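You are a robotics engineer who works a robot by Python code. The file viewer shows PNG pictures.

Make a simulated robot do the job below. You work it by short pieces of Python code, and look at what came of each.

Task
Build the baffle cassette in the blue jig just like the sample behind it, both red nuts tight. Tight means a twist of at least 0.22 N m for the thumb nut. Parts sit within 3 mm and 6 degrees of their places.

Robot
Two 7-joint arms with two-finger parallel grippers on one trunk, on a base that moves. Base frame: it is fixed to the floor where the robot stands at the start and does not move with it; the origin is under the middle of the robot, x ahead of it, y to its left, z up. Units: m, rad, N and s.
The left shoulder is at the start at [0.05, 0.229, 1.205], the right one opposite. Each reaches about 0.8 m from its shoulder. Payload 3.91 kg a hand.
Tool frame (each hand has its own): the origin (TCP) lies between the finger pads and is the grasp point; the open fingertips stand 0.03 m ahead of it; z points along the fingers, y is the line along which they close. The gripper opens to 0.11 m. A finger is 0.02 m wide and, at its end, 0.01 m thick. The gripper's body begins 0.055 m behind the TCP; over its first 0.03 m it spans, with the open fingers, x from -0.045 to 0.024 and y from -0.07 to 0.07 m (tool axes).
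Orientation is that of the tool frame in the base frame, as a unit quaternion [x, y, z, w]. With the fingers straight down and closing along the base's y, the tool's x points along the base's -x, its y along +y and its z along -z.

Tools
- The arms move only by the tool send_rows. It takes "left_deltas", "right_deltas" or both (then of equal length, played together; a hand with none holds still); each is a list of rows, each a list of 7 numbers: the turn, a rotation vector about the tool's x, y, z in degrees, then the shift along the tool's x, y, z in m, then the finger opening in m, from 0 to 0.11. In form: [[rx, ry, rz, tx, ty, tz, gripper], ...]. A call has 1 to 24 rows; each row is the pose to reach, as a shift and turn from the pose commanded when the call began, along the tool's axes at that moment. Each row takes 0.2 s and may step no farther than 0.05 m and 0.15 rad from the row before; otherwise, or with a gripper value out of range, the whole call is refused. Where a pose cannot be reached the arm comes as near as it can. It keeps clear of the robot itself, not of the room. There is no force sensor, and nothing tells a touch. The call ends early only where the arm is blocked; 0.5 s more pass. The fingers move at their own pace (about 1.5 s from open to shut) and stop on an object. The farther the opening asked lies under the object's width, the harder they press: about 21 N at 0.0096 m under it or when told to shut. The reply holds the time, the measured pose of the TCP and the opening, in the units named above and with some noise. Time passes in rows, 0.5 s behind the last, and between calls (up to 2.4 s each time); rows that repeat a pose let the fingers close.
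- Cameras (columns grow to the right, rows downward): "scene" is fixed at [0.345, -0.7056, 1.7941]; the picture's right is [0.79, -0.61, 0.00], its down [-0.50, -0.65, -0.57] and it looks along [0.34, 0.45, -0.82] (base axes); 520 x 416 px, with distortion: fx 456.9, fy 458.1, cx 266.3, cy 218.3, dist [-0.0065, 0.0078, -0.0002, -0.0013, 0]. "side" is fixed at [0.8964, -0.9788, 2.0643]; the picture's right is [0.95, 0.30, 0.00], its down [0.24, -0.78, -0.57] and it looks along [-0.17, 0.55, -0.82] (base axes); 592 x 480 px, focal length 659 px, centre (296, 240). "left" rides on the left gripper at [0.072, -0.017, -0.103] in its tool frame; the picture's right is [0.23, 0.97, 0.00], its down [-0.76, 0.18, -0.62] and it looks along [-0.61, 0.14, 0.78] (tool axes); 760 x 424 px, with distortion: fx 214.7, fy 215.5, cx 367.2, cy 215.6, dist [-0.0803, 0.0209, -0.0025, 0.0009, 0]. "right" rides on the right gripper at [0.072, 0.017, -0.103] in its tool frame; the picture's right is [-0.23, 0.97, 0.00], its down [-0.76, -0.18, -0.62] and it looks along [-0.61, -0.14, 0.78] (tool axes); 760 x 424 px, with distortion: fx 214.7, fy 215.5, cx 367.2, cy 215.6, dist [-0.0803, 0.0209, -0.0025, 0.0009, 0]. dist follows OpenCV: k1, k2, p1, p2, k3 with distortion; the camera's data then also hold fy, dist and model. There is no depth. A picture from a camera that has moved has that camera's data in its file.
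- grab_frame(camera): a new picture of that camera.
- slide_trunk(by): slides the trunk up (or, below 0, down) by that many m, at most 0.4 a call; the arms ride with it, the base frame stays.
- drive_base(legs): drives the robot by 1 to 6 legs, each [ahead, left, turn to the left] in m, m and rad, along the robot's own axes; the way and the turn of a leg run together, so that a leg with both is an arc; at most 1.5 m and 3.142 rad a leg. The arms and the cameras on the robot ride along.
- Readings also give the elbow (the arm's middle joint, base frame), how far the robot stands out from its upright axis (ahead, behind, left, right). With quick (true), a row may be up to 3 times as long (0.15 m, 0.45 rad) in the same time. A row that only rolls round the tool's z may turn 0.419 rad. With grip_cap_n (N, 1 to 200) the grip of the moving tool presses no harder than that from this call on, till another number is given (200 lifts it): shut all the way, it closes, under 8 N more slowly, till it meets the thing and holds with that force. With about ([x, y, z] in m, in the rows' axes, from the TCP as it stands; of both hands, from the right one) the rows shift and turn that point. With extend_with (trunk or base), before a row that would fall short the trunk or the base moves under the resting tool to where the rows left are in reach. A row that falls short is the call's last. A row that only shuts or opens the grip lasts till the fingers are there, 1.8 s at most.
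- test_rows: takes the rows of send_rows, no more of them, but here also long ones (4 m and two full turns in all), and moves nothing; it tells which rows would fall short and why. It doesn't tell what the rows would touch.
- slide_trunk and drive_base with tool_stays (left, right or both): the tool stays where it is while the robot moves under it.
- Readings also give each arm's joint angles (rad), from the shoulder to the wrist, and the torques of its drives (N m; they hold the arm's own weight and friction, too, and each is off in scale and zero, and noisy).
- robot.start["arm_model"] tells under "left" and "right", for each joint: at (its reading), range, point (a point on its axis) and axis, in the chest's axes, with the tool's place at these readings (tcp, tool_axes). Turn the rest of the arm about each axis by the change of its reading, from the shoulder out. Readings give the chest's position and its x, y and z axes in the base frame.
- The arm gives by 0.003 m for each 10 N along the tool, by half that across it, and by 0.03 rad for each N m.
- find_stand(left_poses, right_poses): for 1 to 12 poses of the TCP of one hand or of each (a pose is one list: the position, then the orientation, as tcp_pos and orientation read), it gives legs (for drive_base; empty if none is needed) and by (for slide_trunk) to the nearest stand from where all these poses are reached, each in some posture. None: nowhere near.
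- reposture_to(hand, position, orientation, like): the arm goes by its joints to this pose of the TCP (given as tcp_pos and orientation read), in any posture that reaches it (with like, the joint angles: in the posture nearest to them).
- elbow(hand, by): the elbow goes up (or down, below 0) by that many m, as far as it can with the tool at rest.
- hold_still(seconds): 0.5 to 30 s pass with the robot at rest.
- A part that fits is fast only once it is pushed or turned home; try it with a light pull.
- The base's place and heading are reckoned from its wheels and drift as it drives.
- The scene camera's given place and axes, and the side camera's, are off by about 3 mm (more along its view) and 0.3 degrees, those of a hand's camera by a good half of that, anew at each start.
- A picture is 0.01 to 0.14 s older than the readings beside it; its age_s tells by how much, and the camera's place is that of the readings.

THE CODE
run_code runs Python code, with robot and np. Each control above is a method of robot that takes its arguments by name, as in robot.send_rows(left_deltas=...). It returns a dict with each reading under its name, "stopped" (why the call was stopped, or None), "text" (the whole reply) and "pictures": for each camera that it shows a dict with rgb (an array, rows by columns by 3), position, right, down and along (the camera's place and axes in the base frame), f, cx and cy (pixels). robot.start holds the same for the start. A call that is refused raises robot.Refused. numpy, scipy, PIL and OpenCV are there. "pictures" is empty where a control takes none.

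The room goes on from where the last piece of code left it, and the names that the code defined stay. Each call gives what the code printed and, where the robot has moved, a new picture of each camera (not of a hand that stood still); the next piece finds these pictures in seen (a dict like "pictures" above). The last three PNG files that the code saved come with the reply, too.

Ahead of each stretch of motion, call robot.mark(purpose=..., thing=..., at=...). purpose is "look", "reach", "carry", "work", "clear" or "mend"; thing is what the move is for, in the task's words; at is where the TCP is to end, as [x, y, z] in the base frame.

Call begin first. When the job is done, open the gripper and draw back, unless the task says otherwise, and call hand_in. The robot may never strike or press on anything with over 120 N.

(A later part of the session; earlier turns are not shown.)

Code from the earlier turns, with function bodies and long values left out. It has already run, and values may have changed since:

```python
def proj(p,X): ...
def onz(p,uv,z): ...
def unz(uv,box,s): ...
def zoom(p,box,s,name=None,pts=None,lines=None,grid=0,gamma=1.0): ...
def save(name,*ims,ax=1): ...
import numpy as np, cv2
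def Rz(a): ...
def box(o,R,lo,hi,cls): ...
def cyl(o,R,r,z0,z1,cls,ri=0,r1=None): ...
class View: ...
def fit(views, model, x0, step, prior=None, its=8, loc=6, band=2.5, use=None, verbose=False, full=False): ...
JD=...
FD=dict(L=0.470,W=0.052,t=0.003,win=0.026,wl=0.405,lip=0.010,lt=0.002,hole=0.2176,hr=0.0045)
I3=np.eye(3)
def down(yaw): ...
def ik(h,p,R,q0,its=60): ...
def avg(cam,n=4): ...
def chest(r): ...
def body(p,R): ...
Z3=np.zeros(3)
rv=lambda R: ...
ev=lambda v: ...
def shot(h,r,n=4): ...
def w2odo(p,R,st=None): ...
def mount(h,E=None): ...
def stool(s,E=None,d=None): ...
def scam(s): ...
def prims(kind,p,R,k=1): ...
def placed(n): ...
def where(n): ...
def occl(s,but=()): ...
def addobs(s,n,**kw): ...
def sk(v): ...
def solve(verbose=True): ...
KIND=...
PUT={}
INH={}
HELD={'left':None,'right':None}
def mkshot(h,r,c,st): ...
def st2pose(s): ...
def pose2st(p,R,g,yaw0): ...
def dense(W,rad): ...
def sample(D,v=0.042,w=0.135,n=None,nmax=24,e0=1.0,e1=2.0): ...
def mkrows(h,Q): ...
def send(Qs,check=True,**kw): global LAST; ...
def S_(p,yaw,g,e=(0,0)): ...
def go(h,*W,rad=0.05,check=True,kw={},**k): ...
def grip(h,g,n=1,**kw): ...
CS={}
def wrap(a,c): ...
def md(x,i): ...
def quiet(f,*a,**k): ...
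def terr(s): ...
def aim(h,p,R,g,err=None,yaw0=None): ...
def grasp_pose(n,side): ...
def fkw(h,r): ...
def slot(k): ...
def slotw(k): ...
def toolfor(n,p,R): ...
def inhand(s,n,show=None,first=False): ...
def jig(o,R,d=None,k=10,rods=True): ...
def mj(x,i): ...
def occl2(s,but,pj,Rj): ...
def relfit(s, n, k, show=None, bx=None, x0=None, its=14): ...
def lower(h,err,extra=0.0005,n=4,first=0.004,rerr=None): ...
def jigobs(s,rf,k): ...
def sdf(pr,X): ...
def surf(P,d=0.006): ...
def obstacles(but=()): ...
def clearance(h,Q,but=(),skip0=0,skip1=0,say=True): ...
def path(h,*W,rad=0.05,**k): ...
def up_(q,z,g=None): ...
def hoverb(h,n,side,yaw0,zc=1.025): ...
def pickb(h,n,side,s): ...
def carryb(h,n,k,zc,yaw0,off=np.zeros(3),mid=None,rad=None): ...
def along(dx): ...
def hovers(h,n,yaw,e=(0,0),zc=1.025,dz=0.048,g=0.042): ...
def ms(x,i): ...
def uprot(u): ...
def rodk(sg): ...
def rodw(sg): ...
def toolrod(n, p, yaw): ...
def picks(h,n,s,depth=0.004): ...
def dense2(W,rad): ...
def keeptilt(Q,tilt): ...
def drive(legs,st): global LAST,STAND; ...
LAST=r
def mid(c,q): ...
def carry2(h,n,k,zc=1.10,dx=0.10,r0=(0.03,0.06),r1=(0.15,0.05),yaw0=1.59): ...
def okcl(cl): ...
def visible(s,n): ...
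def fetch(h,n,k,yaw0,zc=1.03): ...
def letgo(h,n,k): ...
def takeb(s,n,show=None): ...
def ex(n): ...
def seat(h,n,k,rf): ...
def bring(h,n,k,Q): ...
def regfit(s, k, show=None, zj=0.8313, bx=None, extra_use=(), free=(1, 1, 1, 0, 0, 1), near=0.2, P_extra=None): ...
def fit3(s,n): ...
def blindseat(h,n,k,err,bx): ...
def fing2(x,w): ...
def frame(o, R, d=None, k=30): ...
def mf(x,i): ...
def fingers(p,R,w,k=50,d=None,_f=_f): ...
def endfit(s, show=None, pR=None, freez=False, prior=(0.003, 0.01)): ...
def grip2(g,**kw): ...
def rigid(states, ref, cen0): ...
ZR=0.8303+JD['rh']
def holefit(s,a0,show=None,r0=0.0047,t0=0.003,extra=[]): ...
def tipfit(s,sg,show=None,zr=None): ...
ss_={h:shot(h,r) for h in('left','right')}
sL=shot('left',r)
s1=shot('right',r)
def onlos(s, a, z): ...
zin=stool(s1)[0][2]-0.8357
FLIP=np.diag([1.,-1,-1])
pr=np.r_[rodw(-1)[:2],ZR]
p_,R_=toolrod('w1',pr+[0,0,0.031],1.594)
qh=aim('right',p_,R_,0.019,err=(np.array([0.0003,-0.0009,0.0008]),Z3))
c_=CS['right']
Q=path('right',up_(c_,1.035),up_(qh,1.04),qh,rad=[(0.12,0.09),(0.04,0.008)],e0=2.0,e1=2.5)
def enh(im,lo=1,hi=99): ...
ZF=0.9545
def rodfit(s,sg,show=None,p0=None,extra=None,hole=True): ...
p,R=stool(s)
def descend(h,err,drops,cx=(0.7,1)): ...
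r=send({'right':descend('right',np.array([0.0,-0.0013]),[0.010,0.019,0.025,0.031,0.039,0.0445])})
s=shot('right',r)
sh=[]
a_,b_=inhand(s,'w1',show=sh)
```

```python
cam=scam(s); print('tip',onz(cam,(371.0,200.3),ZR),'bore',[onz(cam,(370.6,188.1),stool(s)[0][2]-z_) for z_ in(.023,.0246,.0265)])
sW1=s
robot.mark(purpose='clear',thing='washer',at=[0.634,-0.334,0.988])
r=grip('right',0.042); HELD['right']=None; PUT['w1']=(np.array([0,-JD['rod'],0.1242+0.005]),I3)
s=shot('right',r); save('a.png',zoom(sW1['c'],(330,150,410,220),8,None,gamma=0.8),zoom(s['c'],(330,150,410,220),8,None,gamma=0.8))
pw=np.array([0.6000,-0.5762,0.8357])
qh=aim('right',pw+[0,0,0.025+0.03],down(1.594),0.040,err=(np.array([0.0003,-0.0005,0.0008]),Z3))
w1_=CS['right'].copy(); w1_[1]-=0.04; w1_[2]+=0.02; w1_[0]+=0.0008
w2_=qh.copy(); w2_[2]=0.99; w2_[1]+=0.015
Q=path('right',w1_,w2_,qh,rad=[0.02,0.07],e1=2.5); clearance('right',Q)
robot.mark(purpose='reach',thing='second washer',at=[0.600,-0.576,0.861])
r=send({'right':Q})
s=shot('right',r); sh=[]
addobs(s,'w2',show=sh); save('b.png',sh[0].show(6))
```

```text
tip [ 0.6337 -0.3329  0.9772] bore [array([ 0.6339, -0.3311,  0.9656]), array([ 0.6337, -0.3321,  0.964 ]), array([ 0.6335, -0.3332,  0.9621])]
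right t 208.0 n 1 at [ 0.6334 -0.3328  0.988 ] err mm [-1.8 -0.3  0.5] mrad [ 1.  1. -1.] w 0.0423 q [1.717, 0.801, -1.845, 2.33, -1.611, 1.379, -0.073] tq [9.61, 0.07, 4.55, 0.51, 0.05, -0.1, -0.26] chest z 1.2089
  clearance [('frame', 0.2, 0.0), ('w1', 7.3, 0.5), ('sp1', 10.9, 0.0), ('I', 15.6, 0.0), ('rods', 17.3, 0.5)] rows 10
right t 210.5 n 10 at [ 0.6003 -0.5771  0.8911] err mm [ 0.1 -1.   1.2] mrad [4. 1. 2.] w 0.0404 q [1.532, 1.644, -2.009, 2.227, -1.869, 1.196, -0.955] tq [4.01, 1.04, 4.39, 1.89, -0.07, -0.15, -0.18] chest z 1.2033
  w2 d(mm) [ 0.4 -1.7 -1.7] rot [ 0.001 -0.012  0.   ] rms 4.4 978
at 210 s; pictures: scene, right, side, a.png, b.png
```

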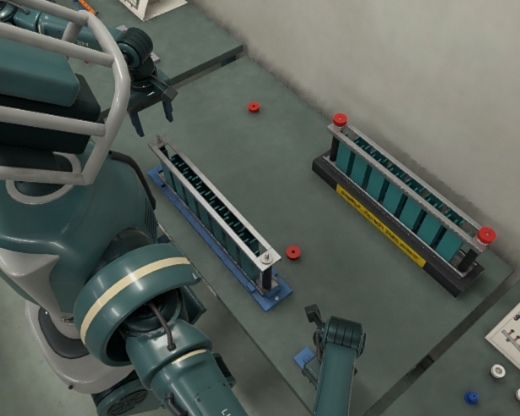

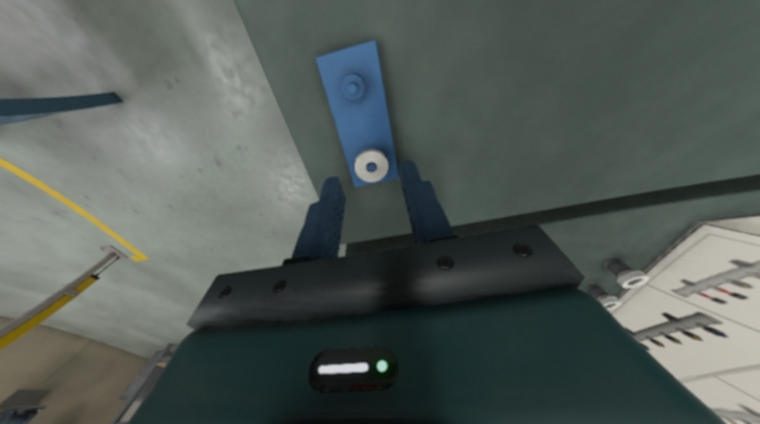

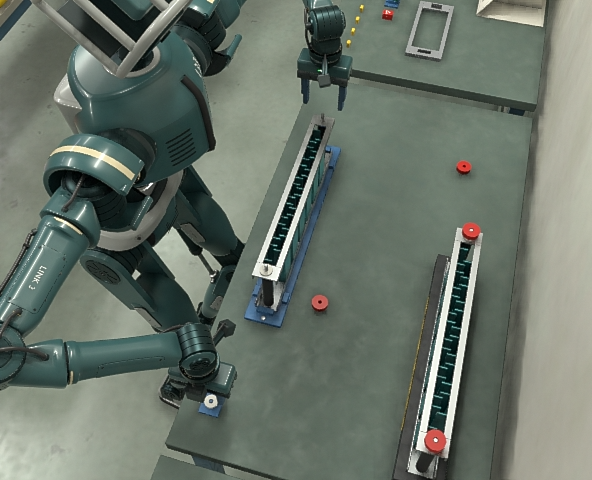

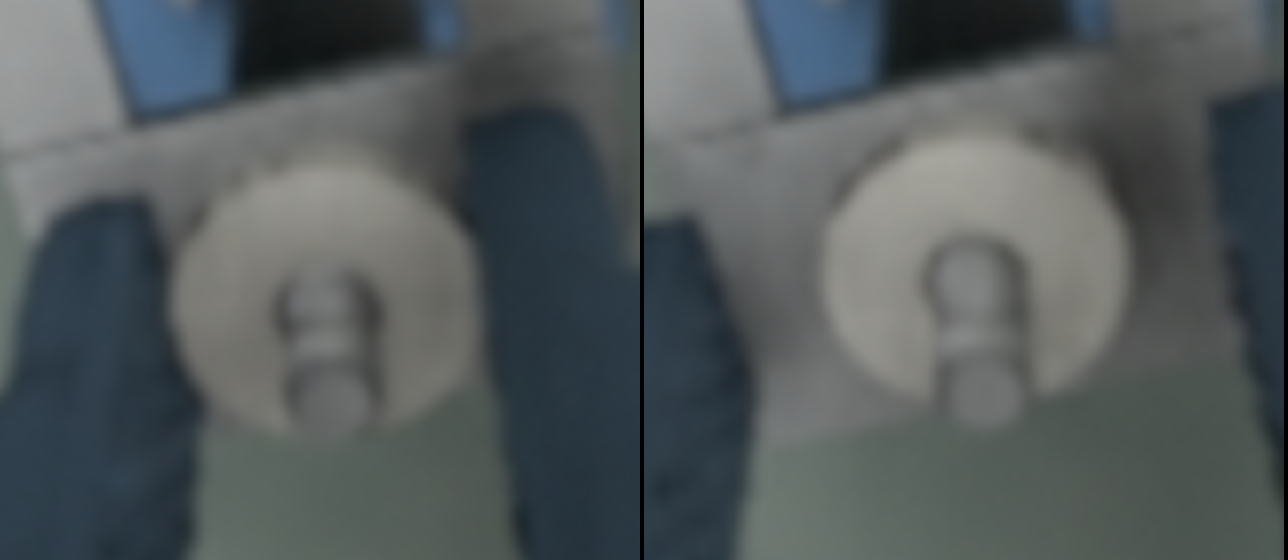

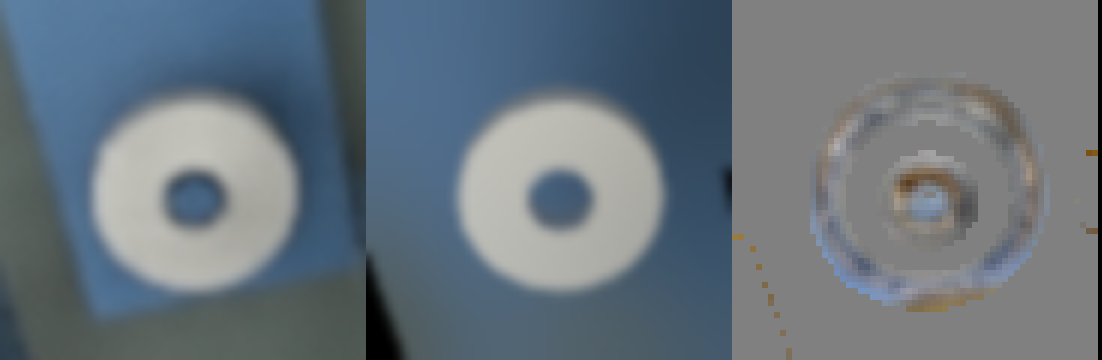

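```python
RODR=np.array([0.6337,-0.3329,ZR])
pw=s['obs']['w2']['world'][0].copy(); cam=scam(s); los=pw-cam['position']; pw=pw+los*(0.8356-pw[2])/los[2]; print(pw)
e_=terr(s); print(e_)
q_=aim('right',pw+[0.0008,0,0.0255],down(1.594),0.036,err=(e_[0],e_[1]*0))
Q=path('right',q_,v=0.02,e0=0.6,e1=1.5); print(np.round(Q,4)); assert abs(Q[-1][2]-0.860)<0.003
r=send({'right':Q})
r=grip('right',0.019)
s1=shot('right',r); sh=[]
a_,b_=inhand(s1,'w2',show=sh,first=True); print(stool(s1)[0])
save('a.png',zoom(s1['c'],(320,130,430,240),7,None,gamma=0.8))
for dx,dy in((0.03,0.188),(0.02,0.188),(0.02,0.16),(0.01,0.188),(0.025,0.14)):
    off=np.array([dx,dy,0])
    ql=aim('left',np.array([0.971,0.171,0.850])-off,down(-0.6),0.05)
    t=robot.test_rows(left_deltas=mkrows('left',[up_(ql,1.0),ql]))
    print(dx,dy,t['text'])
```

```text
[ 0.6002 -0.5773  0.8356]
(array([ 0.0006, -0.0019,  0.0019]), array([0.003 , 0.0005, 0.0032]))
[[ 0.6005 -0.576   0.8787  1.5942  0.      0.      0.0385]
 [ 0.6008 -0.5758  0.8643  1.5942  0.      0.      0.0367]
 [ 0.601  -0.5758  0.8592  1.5942  0.      0.      0.036 ]]
right t 211.4 n 3 at [ 0.6    -0.5761  0.8602] err mm [-1.  -0.3  1. ] mrad [6. 3. 2.] w 0.0365 q [1.466, 1.585, -2.056, 2.173, -1.927, 1.093, -0.918] tq [4.87, 1.28, 4.34, 2.15, -0.04, -0.09, -0.21] chest z 1.2033
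right t 212.2 n 1 at [ 0.6    -0.5759  0.8605] err mm [-1.  -0.1  1.3] mrad [-3. -3.  1.] w 0.0253 q [1.464, 1.588, -2.056, 2.18, -1.939, 1.093, -0.909] tq [5.11, 0.7, 4.37, 1.93, 0.06, -0.09, -0.27] chest z 1.2033
  in hand w2 [-1.  -1.  26.2] up [ 0.0122 -0.0177 -0.9998] n [-0.031  0.999 -0.018] rms 5.1 moved [-0.6 -1.5 -1.2]
[ 0.5999 -0.5766  0.8608]
0.03 0.188 every row is in reach
0.02 0.188 every row is in reach
0.02 0.16 every row is in reach
0.01 0.188 left hand would fall short: row 2 (row 2: the arm is stretched; short by 0.01 m and 0.0 rad; the last pose is in reach with the trunk moved by -0.05 m; with extend_with the robot looks for a place from which the rows are in reach)
0.025 0.14 every row is in reach
at 212 s; pictures: scene, right, side, a.png
```

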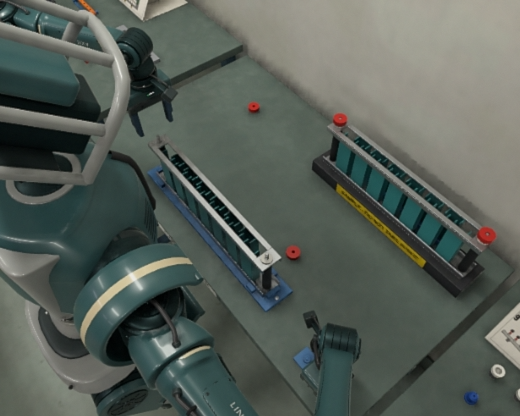

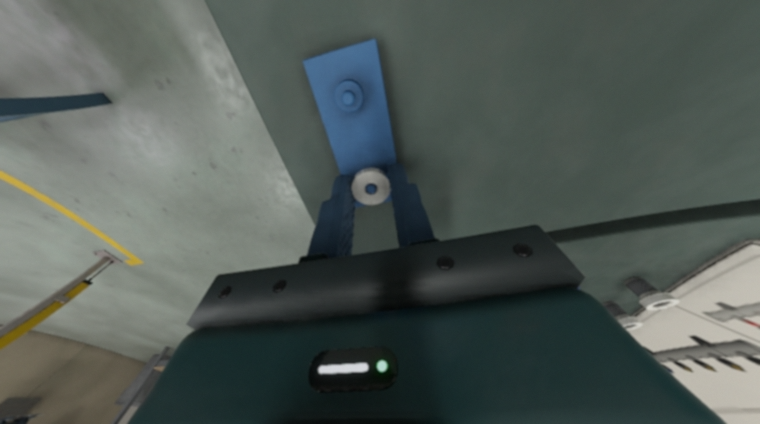

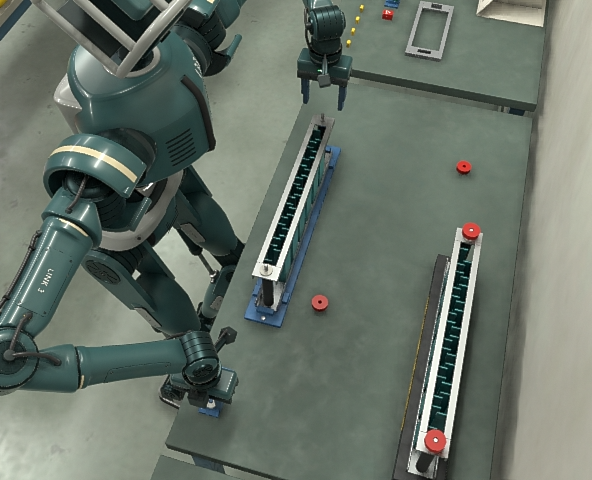

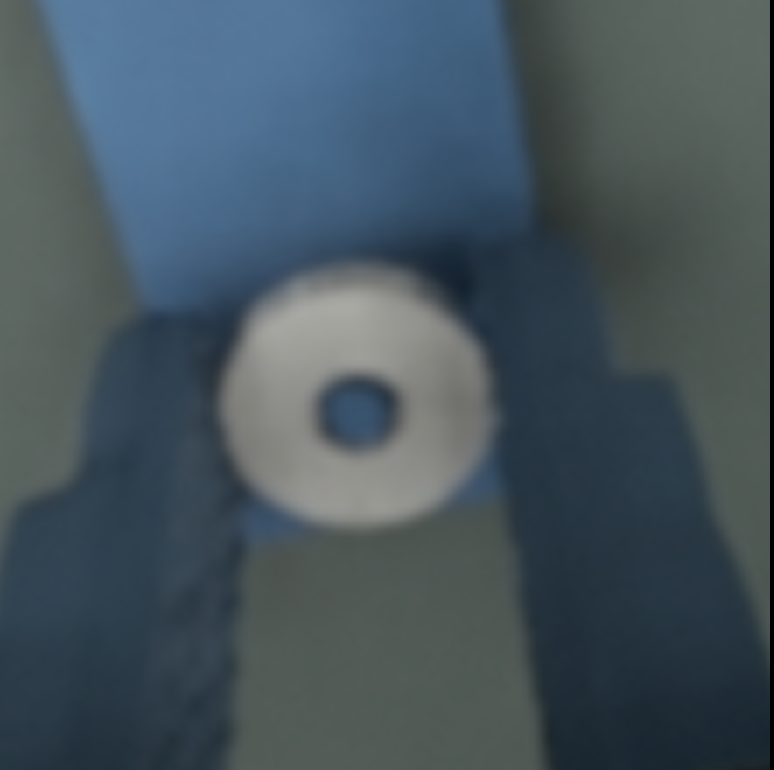

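```python
INH['w2']=(onlos(s1,a_,0.0252),FLIP); HELD['right']='w2'; print(INH['w2'][0])
for dx,dy in((0.022,0.17),(0.022,0.14),(0.025,0.19)):
    off=np.array([dx,dy,0]); print('---',dx,dy)
    for h,sg,y0 in(('left',1,-1.55),('right',-1,1.59)):
        for sgn in(1,-1):
            q_=aim(h,np.r_[rodw(sg)[:2],1.0]-off,down(y0),0.04)
            Q=[up_(CS[h],1.04),q_]
            for k in range(1,7):
                t_=q_.copy(); t_[3]+=sgn*0.5*k; Q.append(t_)
            t=robot.test_rows(**{h+'_deltas':mkrows(h,Q)}); print(h,sgn,t['text'][:260])
    q_=aim('right',np.r_[rodw(1)[:2],1.035]-off,down(1.59),0.019)
    print('right at left rod',robot.test_rows(right_deltas=mkrows('right',[up_(CS['right'],1.04),q_,up_(q_,0.985)]))['text'][:200])
```

```text
[-0.0004 -0.0008  0.0252]
--- 0.022 0.17
left 1 every row is in reach
left -1 every row is in reach
right 1 right hand would fall short: row 7, 8 (row 7: joint 7 at its end (1 is at the shoulder); short by 0.0 m and 0.192 rad; another posture of the arm reaches the last pose; with extend_with the robot looks for a place from which the rows are in reach)
right -1 every row is in reach
right at left rod every row is in reach
--- 0.022 0.14
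left 1 every row is in reach
left -1 every row is in reach
right 1 right hand would fall short: row 7, 8 (row 7: joint 7 at its end (1 is at the shoulder); short by 0.0 m and 0.052 rad; another posture of the arm reaches the last pose; with extend_with the robot looks for a place from which the rows are in reach)
right -1 every row is in reach
right at left rod every row is in reach
--- 0.025 0.19
left 1 every row is in reach
left -1 every row is in reach
right 1 right hand would fall short: row 7, 8 (row 7: joint 7 at its end (1 is at the shoulder); short by 0.002 m and 0.262 rad; another posture of the arm reaches the last pose; with extend_with the robot looks for a place from which the rows are in reach)
right -1 every row is in reach
right at left rod every row is in reach
at 212 s; pictures: scene, side
```

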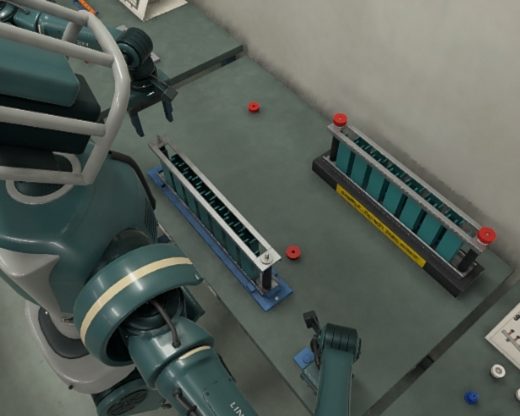

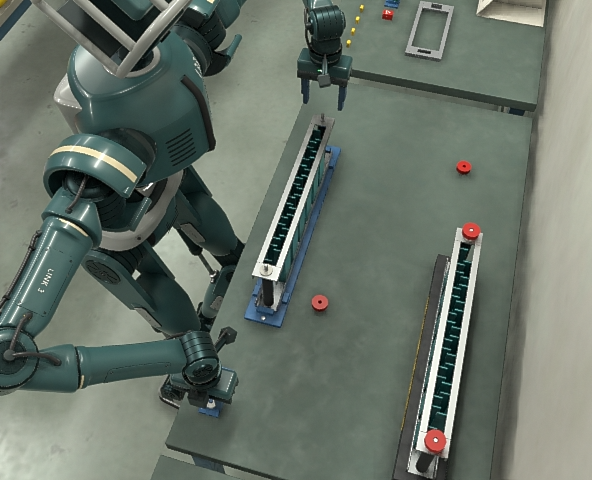

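```python
off=np.array([0.025,0.17,0])
RODL=np.array([0.6249,0.1008,ZR])
p_,R_=toolrod('w2',RODL+[0,0,0.034]-off,1.594); qh=aim('right',p_,R_,0.019,err=(np.array([0.0003,-0.0005,0.0008]),Z3))
c_=CS['right']
QR=path('right',up_(c_,1.045),up_(qh,1.045)+[0,-0.06,0,0,0,0,0],qh,rad=[(0.13,0.13),(0.04,0.04)],e0=2.0,e1=2.5); clearance('right',QR); n_=len(QR)
ql=aim('left',np.array([0.970,0.1708,0.915])-off,down(-0.6),0.056)
wl=ql.copy(); wl[2]=1.03; wl[0]-=0.07; wl[1]+=0.02; wl[3]=-0.8
QL=path('left',wl,ql,rad=0.1,n=n_,e0=2,e1=4); clearance('left',QL)
# distance between the two hands
Xb=surf([box(Z3,I3,(-.06,-.075,-.2),(.03,.075,.03),[0]*6),box(Z3,I3,(.02,-.04,-.14),(.095,.04,-.085),[0]*6)],0.02)
from scipy.spatial.distance import cdist
def handgap(QL,QR):
    return np.round([cdist(st2pose(a)[0]+Xb@st2pose(a)[1].T,st2pose(b)[0]+Xb@st2pose(b)[1].T).min() for a,b in zip(QL,QR)],3)
print(handgap(QL,QR))
def ikseq(h,Q):
    q=np.array(LAST[h+'_joint angles']); pc,Rc=chest(LAST); out=[]
    for t_ in Q:
        p,R=st2pose(t_); q,e,pts=ik(h,Rc.T@(p-pc),Rc.T@R,q,30); out.append((q,e,pc+pts@Rc.T))
    return out
IL,IR=ikseq('left',QL),ikseq('right',QR)
for a,b in list(zip(IL,IR))[::3]+[(IL[-1],IR[-1])]: print(np.round(a[2][[3,5]],2).tolist(),np.round(b[2][[3,5]],2).tolist(),round(a[1],4),round(b[1],4))
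print(robot.test_rows(left_deltas=mkrows('left',QL),right_deltas=mkrows('right',QR))['text'])
```

```text
clearance [('table', 11.1, 0.0), ('rods', 36.6, 10.5), ('frame', 48.2, 18.0), ('D', 51.4, 18.0), ('B', 51.9, 18.0)] rows 18
  clearance [('rods', 28.0, 2.75), ('sample', 45.7, 18.0), ('frame', 49.1, 4.0), ('sp2', 52.9, 3.25), ('M', 53.3, 3.25)] rows 18
[0.494 0.48  0.463 0.444 0.418 0.384 0.35  0.323 0.294 0.266 0.249 0.229 0.209 0.2   0.185 0.177 0.178 0.179]
[[0.46, 0.34, 1.22], [0.63, 0.1, 1.23]] [[0.38, -0.73, 1.2], [0.6, -0.58, 1.06]] 0.0 0.0
[[0.52, 0.31, 1.23], [0.7, 0.08, 1.23]] [[0.35, -0.73, 1.22], [0.6, -0.56, 1.17]] 0.0 0.0
[[0.57, 0.28, 1.24], [0.77, 0.05, 1.22]] [[0.44, -0.72, 1.19], [0.6, -0.47, 1.23]] 0.0 0.0
[[0.62, 0.23, 1.23], [0.84, 0.03, 1.21]] [[0.58, -0.64, 1.26], [0.6, -0.34, 1.24]] 0.0 0.0
[[0.65, 0.17, 1.2], [0.9, 0.01, 1.17]] [[0.65, -0.51, 1.29], [0.6, -0.22, 1.24]] 0.0 0.0
[[0.67, 0.12, 1.17], [0.94, 0.0, 1.12]] [[0.67, -0.39, 1.29], [0.6, -0.1, 1.23]] 0.0 0.0
[[0.67, 0.11, 1.16], [0.95, 0.0, 1.1]] [[0.67, -0.36, 1.28], [0.6, -0.07, 1.23]] 0.0 0.0
every row is in reach
at 212 s; pictures: scene, side
```

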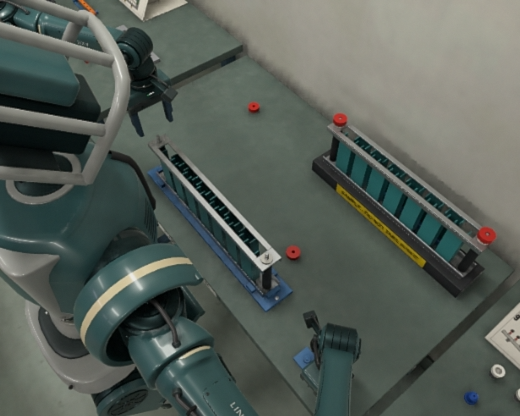

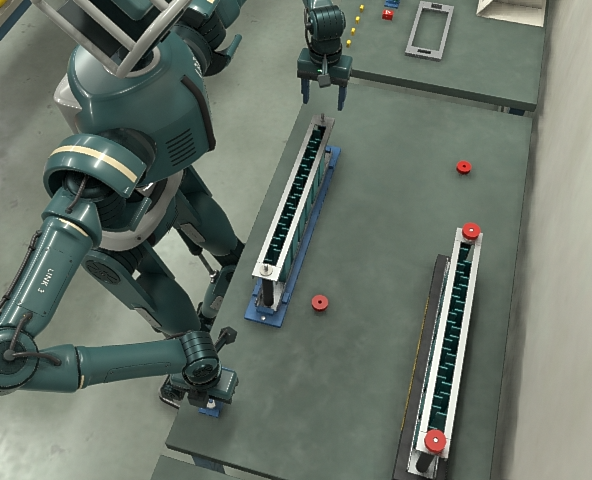

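```python
ql=aim('left',np.array([0.80,0.11,1.04]),down(-0.8),0.056)
QL=path('left',ql,n=n_-5,e0=2,e1=4); QL=np.vstack([QL]+[QL[-1:]]*5); clearance('left',QL)
print(handgap(QL,QR)); IL=ikseq('left',QL); print(np.round(IL[-1][2][[3,5]],2))
assert handgap(QL,QR).min()>0.08
robot.mark(purpose='carry',thing='second washer',at=[0.625,0.101,0.987])
r=send({'left':QL,'right':QR})
r=drive([[0.025,0.17,0]],3)
s=shot('right',r); sL=shot('left',r); print(stool(s)[0],stool(sL)[0])
save('a.png',zoom(s['c'],(320,110,430,230),7,None,gamma=0.8,pts=[RODL,np.r_[RODL[:2],0.9545]]))
```

```text
clearance [('rods', 29.1, 3.25), ('frame', 51.7, 1.5), ('sp2', 54.6, 2.75), ('M', 56.0, 3.5), ('L', 65.9, 4.5)] rows 18
[0.496 0.489 0.481 0.469 0.448 0.419 0.386 0.357 0.332 0.304 0.271 0.238 0.206 0.176 0.148 0.121 0.104 0.099]
[[0.56 0.29 1.24]
 [0.8  0.11 1.23]]
left t 216.3 n 18 at [0.7989 0.1104 1.0399] err mm [-1.4  0.8 -0.1] mrad [0. 0. 5.] w 0.0559 q [1.878, 0.962, -1.911, 1.689, -1.407, 1.466, -0.106] tq [11.56, -1.01, 6.27, -0.9, -0.07, -0.01, 0.04] chest z 1.2056
right t 216.3 n 18 at [ 0.6003 -0.0684  1.035 ] err mm [-0.5  0.3 -0.6] mrad [-0.  3. -1.] w 0.0253 q [1.778, -0.124, -1.662, 1.77, -1.389, 1.417, 0.278] tq [11.23, 1.45, 5.64, -0.14, -0.08, -0.18, -0.14] chest z 1.2056
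time: 218.5
left_tcp_pos: [0.8227, 0.2816, 1.041]
left_orientation: [0.922, -0.387, 0.0, 0.0]
left_gripper_width: 0.0559
left_joint angles: [1.878, 0.962, -1.911, 1.689, -1.407, 1.466, -0.106]
left_joint torques: [11.87, -1.93, 6.19, -0.72, -0.18, 0.05, 0.08]
left_elbow: [0.5786, 0.4579, 1.2602]
right_tcp_pos: [0.6245, 0.1021, 1.0359]
right_orientation: [0.699, 0.715, -0.001, 0.0]
right_gripper_width: 0.0253
right_joint angles: [1.778, -0.124, -1.662, 1.77, -1.389, 1.417, 0.276]
right_joint torques: [10.87, 1.99, 5.89, -0.47, -0.07, -0.16, -0.22]
right_elbow: [0.6954, -0.1893, 1.2705]
trunk travel left (down, up): [-0.427, 0.076]
robot x, y, heading: [0.3454, -0.0162, 0.002]
stands out: [0.568, 0.295, 0.541, 0.295]
chest position: [0.3466, -0.0164, 1.2061]
chest axes: [[1.0, 0.0033, 0.0001], [-0.0033, 1.0, 0.0006], [0.0, -0.0006, 1.0]]
[0.6261 0.1013 1.0358] [0.822  0.2829 1.0406]
at 218 s; pictures: scene, right, left, side, a.png
```

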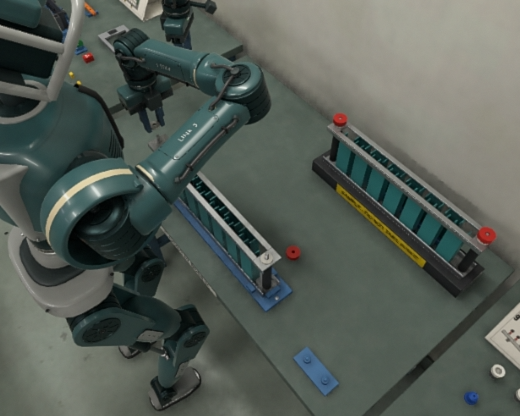

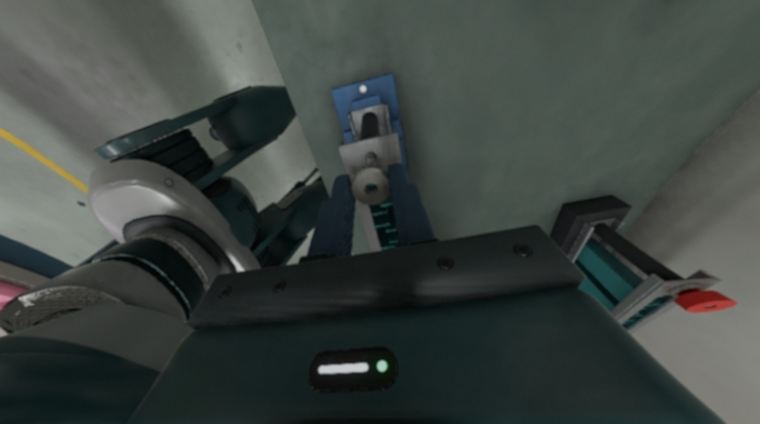

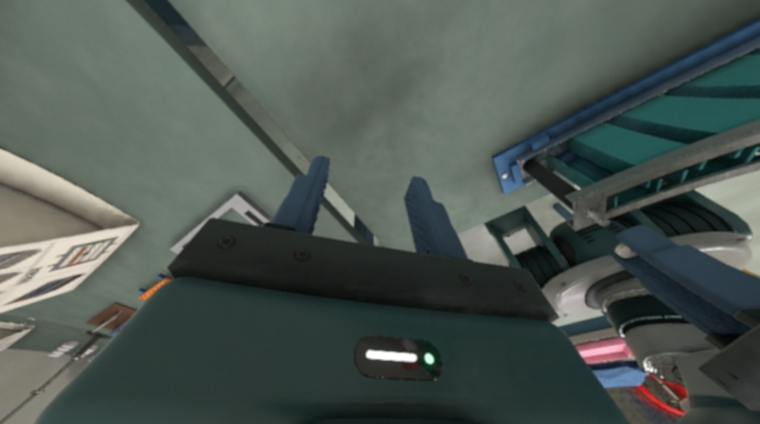

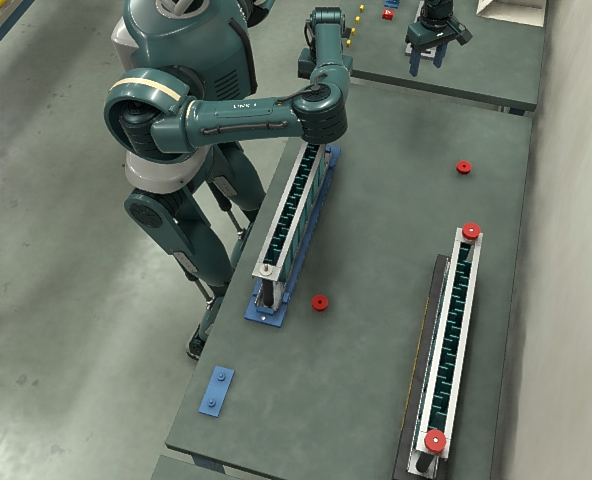

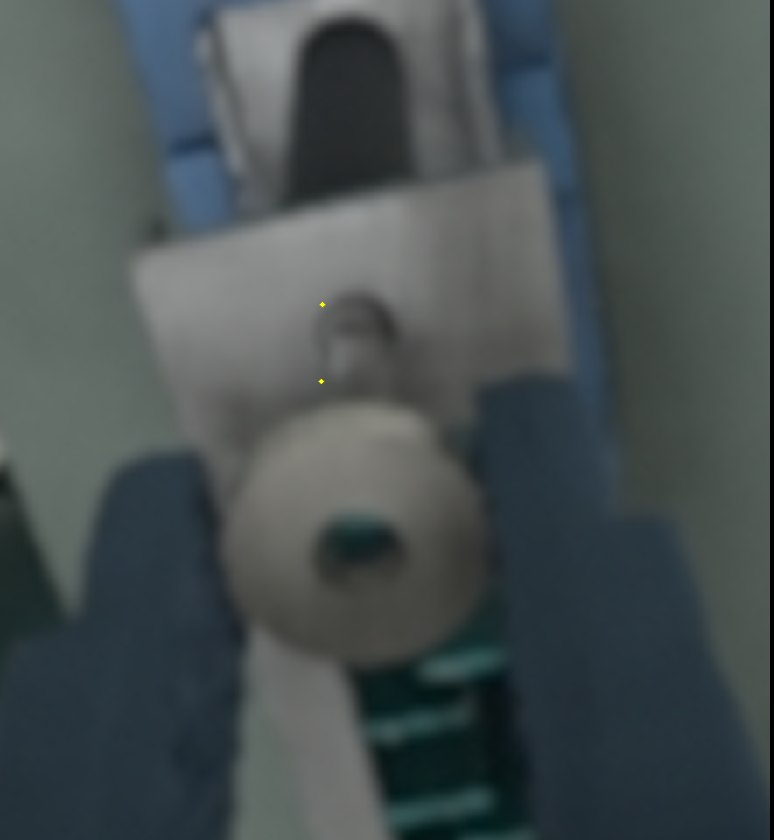

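```python
def endfit2(s,sg,ph,show=None,freez=False,prior=(0.006,0.01),ext=(-0.05,0.02),extra=[]):
    cam=scam(s); p,R=stool(s); Rh=Rz(0.0211); ph=np.array(ph,float)
    oc=fingers(p,R,s['w'],k=-1)+body(p,R)+extra; n=s['held']
    if n: oc+=prims(KIND[n],p+R@INH[n][0],R@INH[n][1],-1)
    def pz(x): return ph+x[:3],ev(x[3:])@Rh
    def mod(x,i):
        a,b=pz(x); return frame(a-b@[0,sg*FD['hole'],0],b)+oc+[cyl(a,I3,0.0056,0,0.024,[-1]*3)]
    C=ph+np.array([[a,sg*y,z] for a in(-.03,.03) for y in ext for z in(0,-.016)])@Rh.T; u=proj(cam,C)
    v=View(cam,(*(u.min(0)-8),*(u.max(0)+8)),3,0.9)
    st=np.array([.0003,.0003,.0005*freez,0,0,.004]); pr=[prior[0]]*3+[prior[1]]*3
    x,_,_=fit([v],mod,np.zeros(6),st*[1,1,0,1,1,0],pr,its=8,loc=20,band=5)
    x,sd_,rms=fit([v],mod,np.zeros(6),st,pr,xs=x,its=10,loc=6,band=2.5)
    a,b=pz(x); print(' hole',a,'moved',np.round(x*1000,1),'rms',rms)
    if show is not None: show.append(v)
    return a
cam=scam(s); h0=onz(cam,unz((357,329),(320,110),7),ZF); print('hole by eye',h0)
sh=[]; hR=endfit2(s,1,h0,sh)
a_,b_=inhand(s,'w2'); p,R=stool(s); pw=p+R@onlos(s,a_,0.0252); print('washer',pw)
a,b,x,rms=rodfit(s,1,sh,p0=h0); print('rod',a,'hole',b,x*1000)
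save('a.png',sh[0].show(5),enh(sh[1].show(10)),ax=0)
camL=scam(sL)
save('b.png',zoom(camL,(530,170,680,290),7,None,gamma=0.7,pts=[pw,np.r_[h0[:2],ZR],h0]))
```

```text
hole by eye [0.6258 0.0994 0.9545]
 hole [0.6261 0.0988 0.9545] moved [ 0.3 -0.6  0.   0.   0.  12.9] rms [4.98]
  in hand w2 [-2.   8.  25.3] up [-0.0032  0.0036 -1.    ] n [ 1.    -0.    -0.003] rms 9.2 moved [ 8.8 -1.4 -0.1]
washer [0.6342 0.0995 1.0106]
rod [0.625  0.0993] hole [0.6256 0.0996] [-0.8259 -0.1071 -0.2262  0.2424  3.687 ]
at 218 s; pictures: a.png, b.png
```

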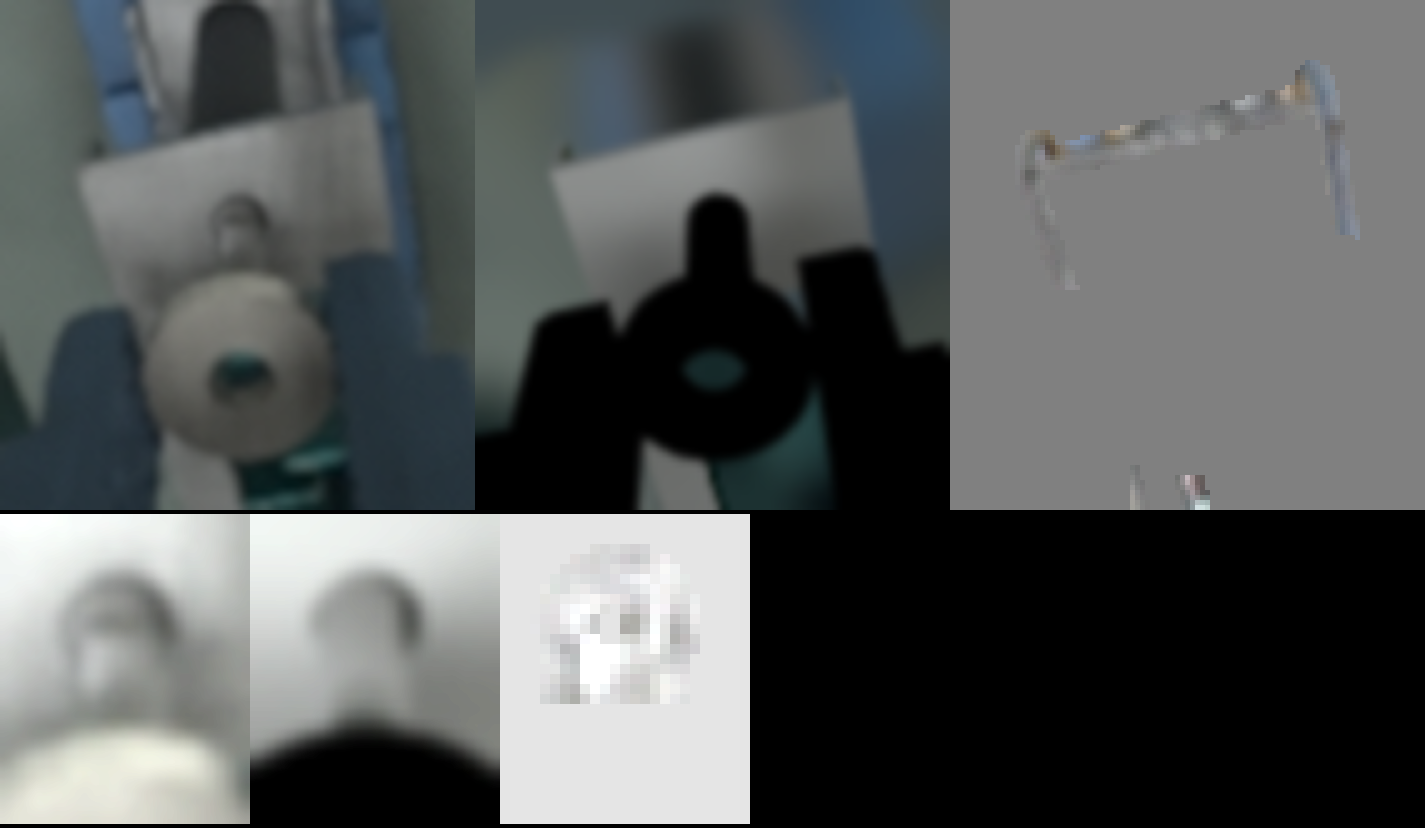

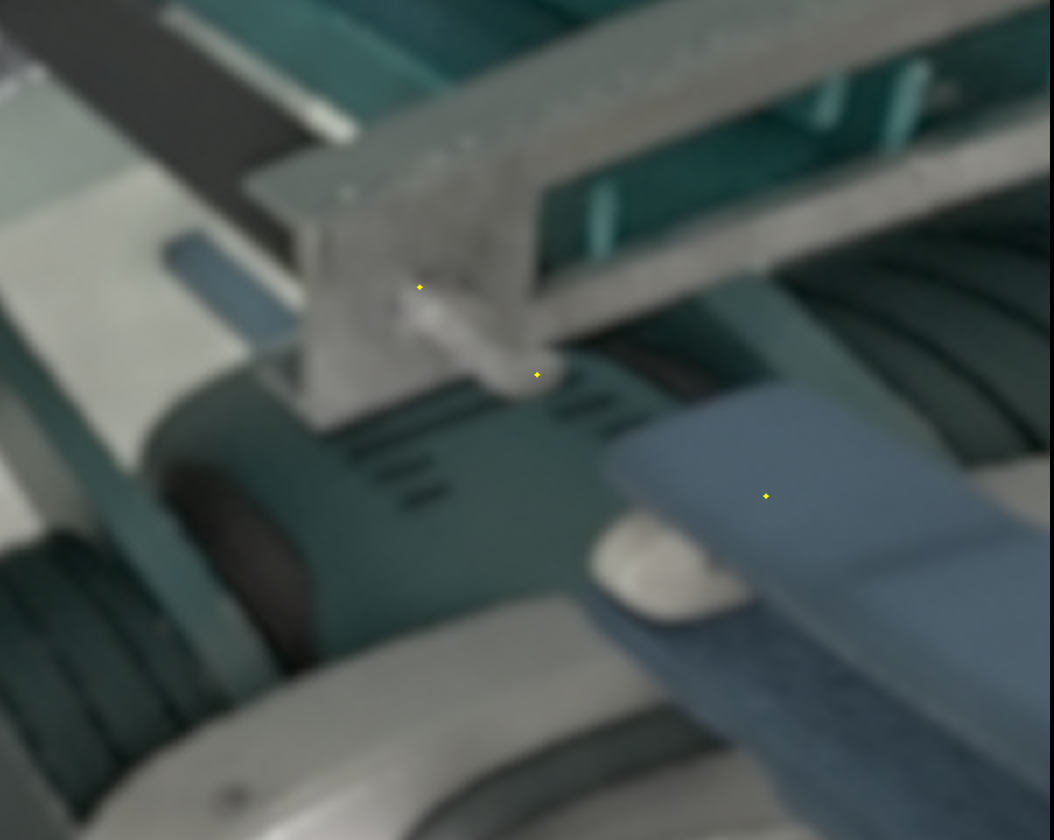

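```python
p,R=stool(s); pw=p+R@onlos(s,INH['w2'][0],0.0260); print(pw)
e=pw[:2]-np.array([0.6253,0.0993]); print(e); assert np.abs(e).max()<0.0025
r=send({'right':descend('right',e,[0.011,0.022,0.028,0.034,0.042,0.0480])})
s=shot('right',r); print(stool(s)[0]); sW2=s
cL=avg('left',4)
save('a.png',zoom(s['c'],(320,130,430,240),7,None,gamma=0.8),zoom(cL,(530,150,680,270),5,None,gamma=0.7))
```

```text
[0.6253 0.1004 1.0098]
[-0.      0.0011]
right t 220.1 n 6 at [0.6269 0.1006 0.9888] err mm [-0.8 -1.1  1.2] mrad [-3. -3.  4.] w 0.0253 q [1.705, -0.138, -1.759, 1.773, -1.478, 1.347, 0.295] tq [9.95, -0.05, 5.93, -0.64, -0.17, -0.9, -0.26] chest z 1.2061
[0.6259 0.0992 0.9895]
at 220 s; pictures: scene, right, side, a.png
```

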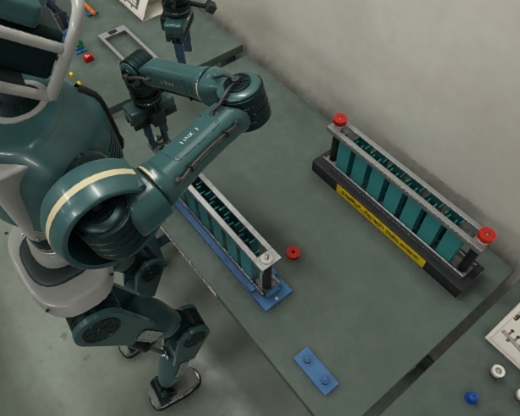

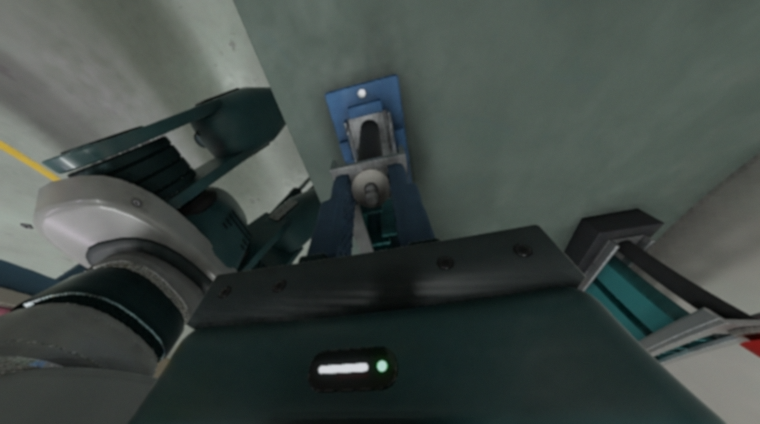

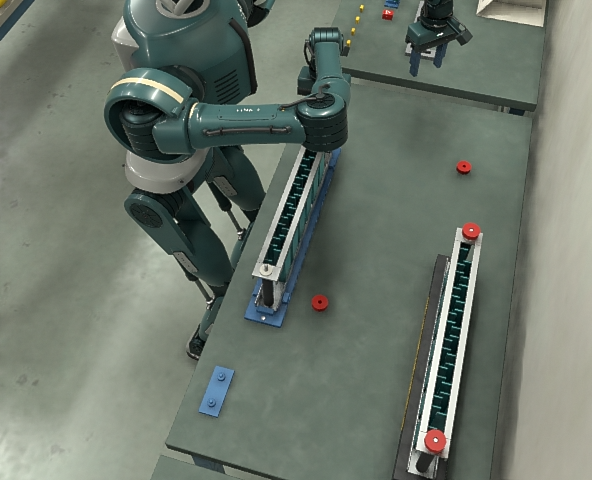

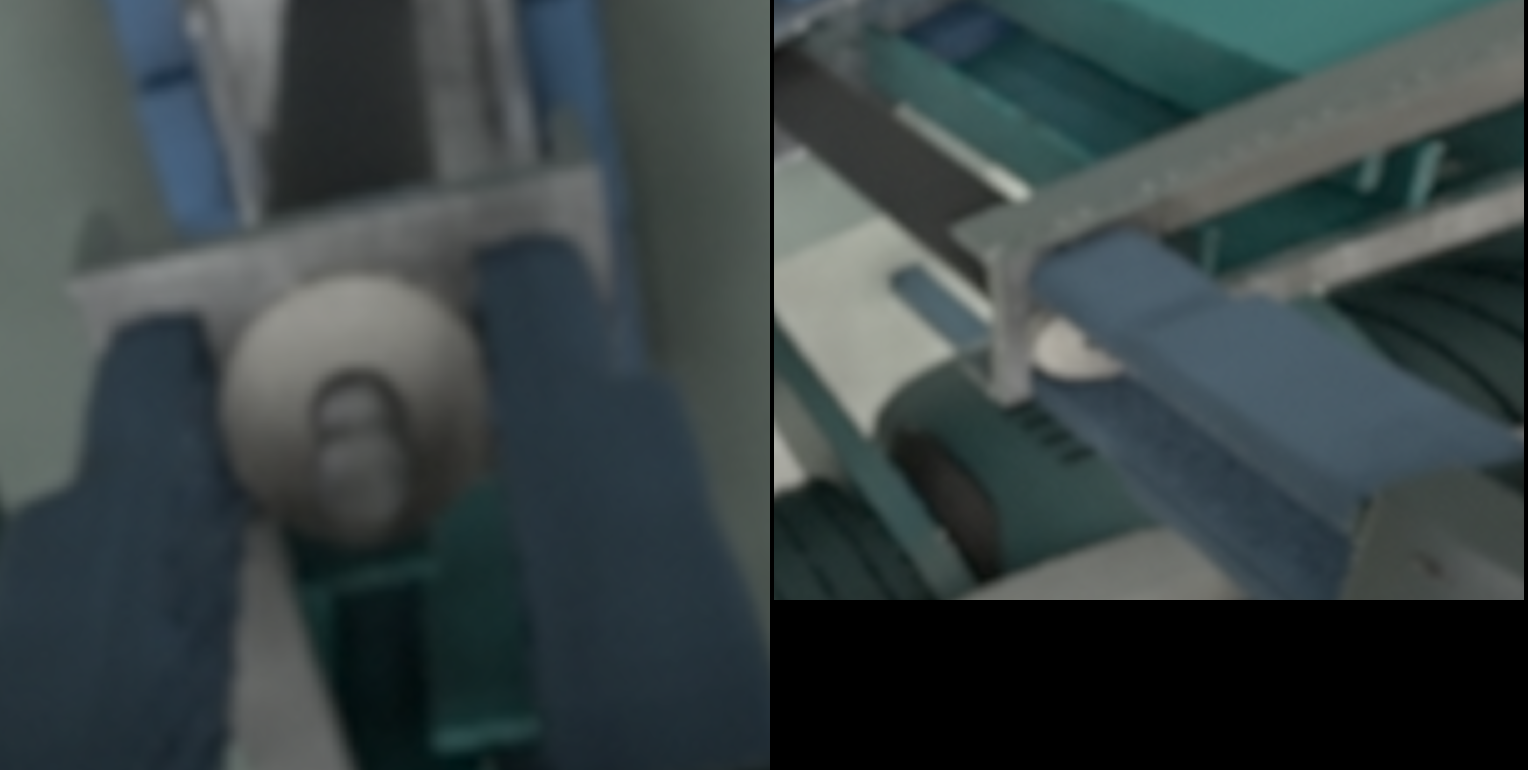

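```python
robot.mark(purpose='clear',thing='second washer',at=[0.626,0.099,0.988])
r=grip('right',0.042); HELD['right']=None; PUT['w2']=(np.array([0,JD['rod'],0.1242+0.004]),I3)
s=shot('right',r); print(stool(s)[0]); sW3=s
cL=avg('left',4)
save('a.png',zoom(s['c'],(320,130,430,240),7,None,gamma=0.8),zoom(cL,(550,180,630,250),9,None,gamma=0.7))
```

```text
right t 220.6 n 1 at [0.6258 0.1024 0.9883] err mm [-1.9  0.7  0.7] mrad [-1. -1.  4.] w 0.0424 q [1.705, -0.14, -1.758, 1.77, -1.478, 1.346, 0.291] tq [10.38, 0.9, 4.91, 0.03, -0.1, -0.21, -0.2] chest z 1.2066
[0.6258 0.101  0.9895]
at 221 s; pictures: scene, right, side, a.png
```

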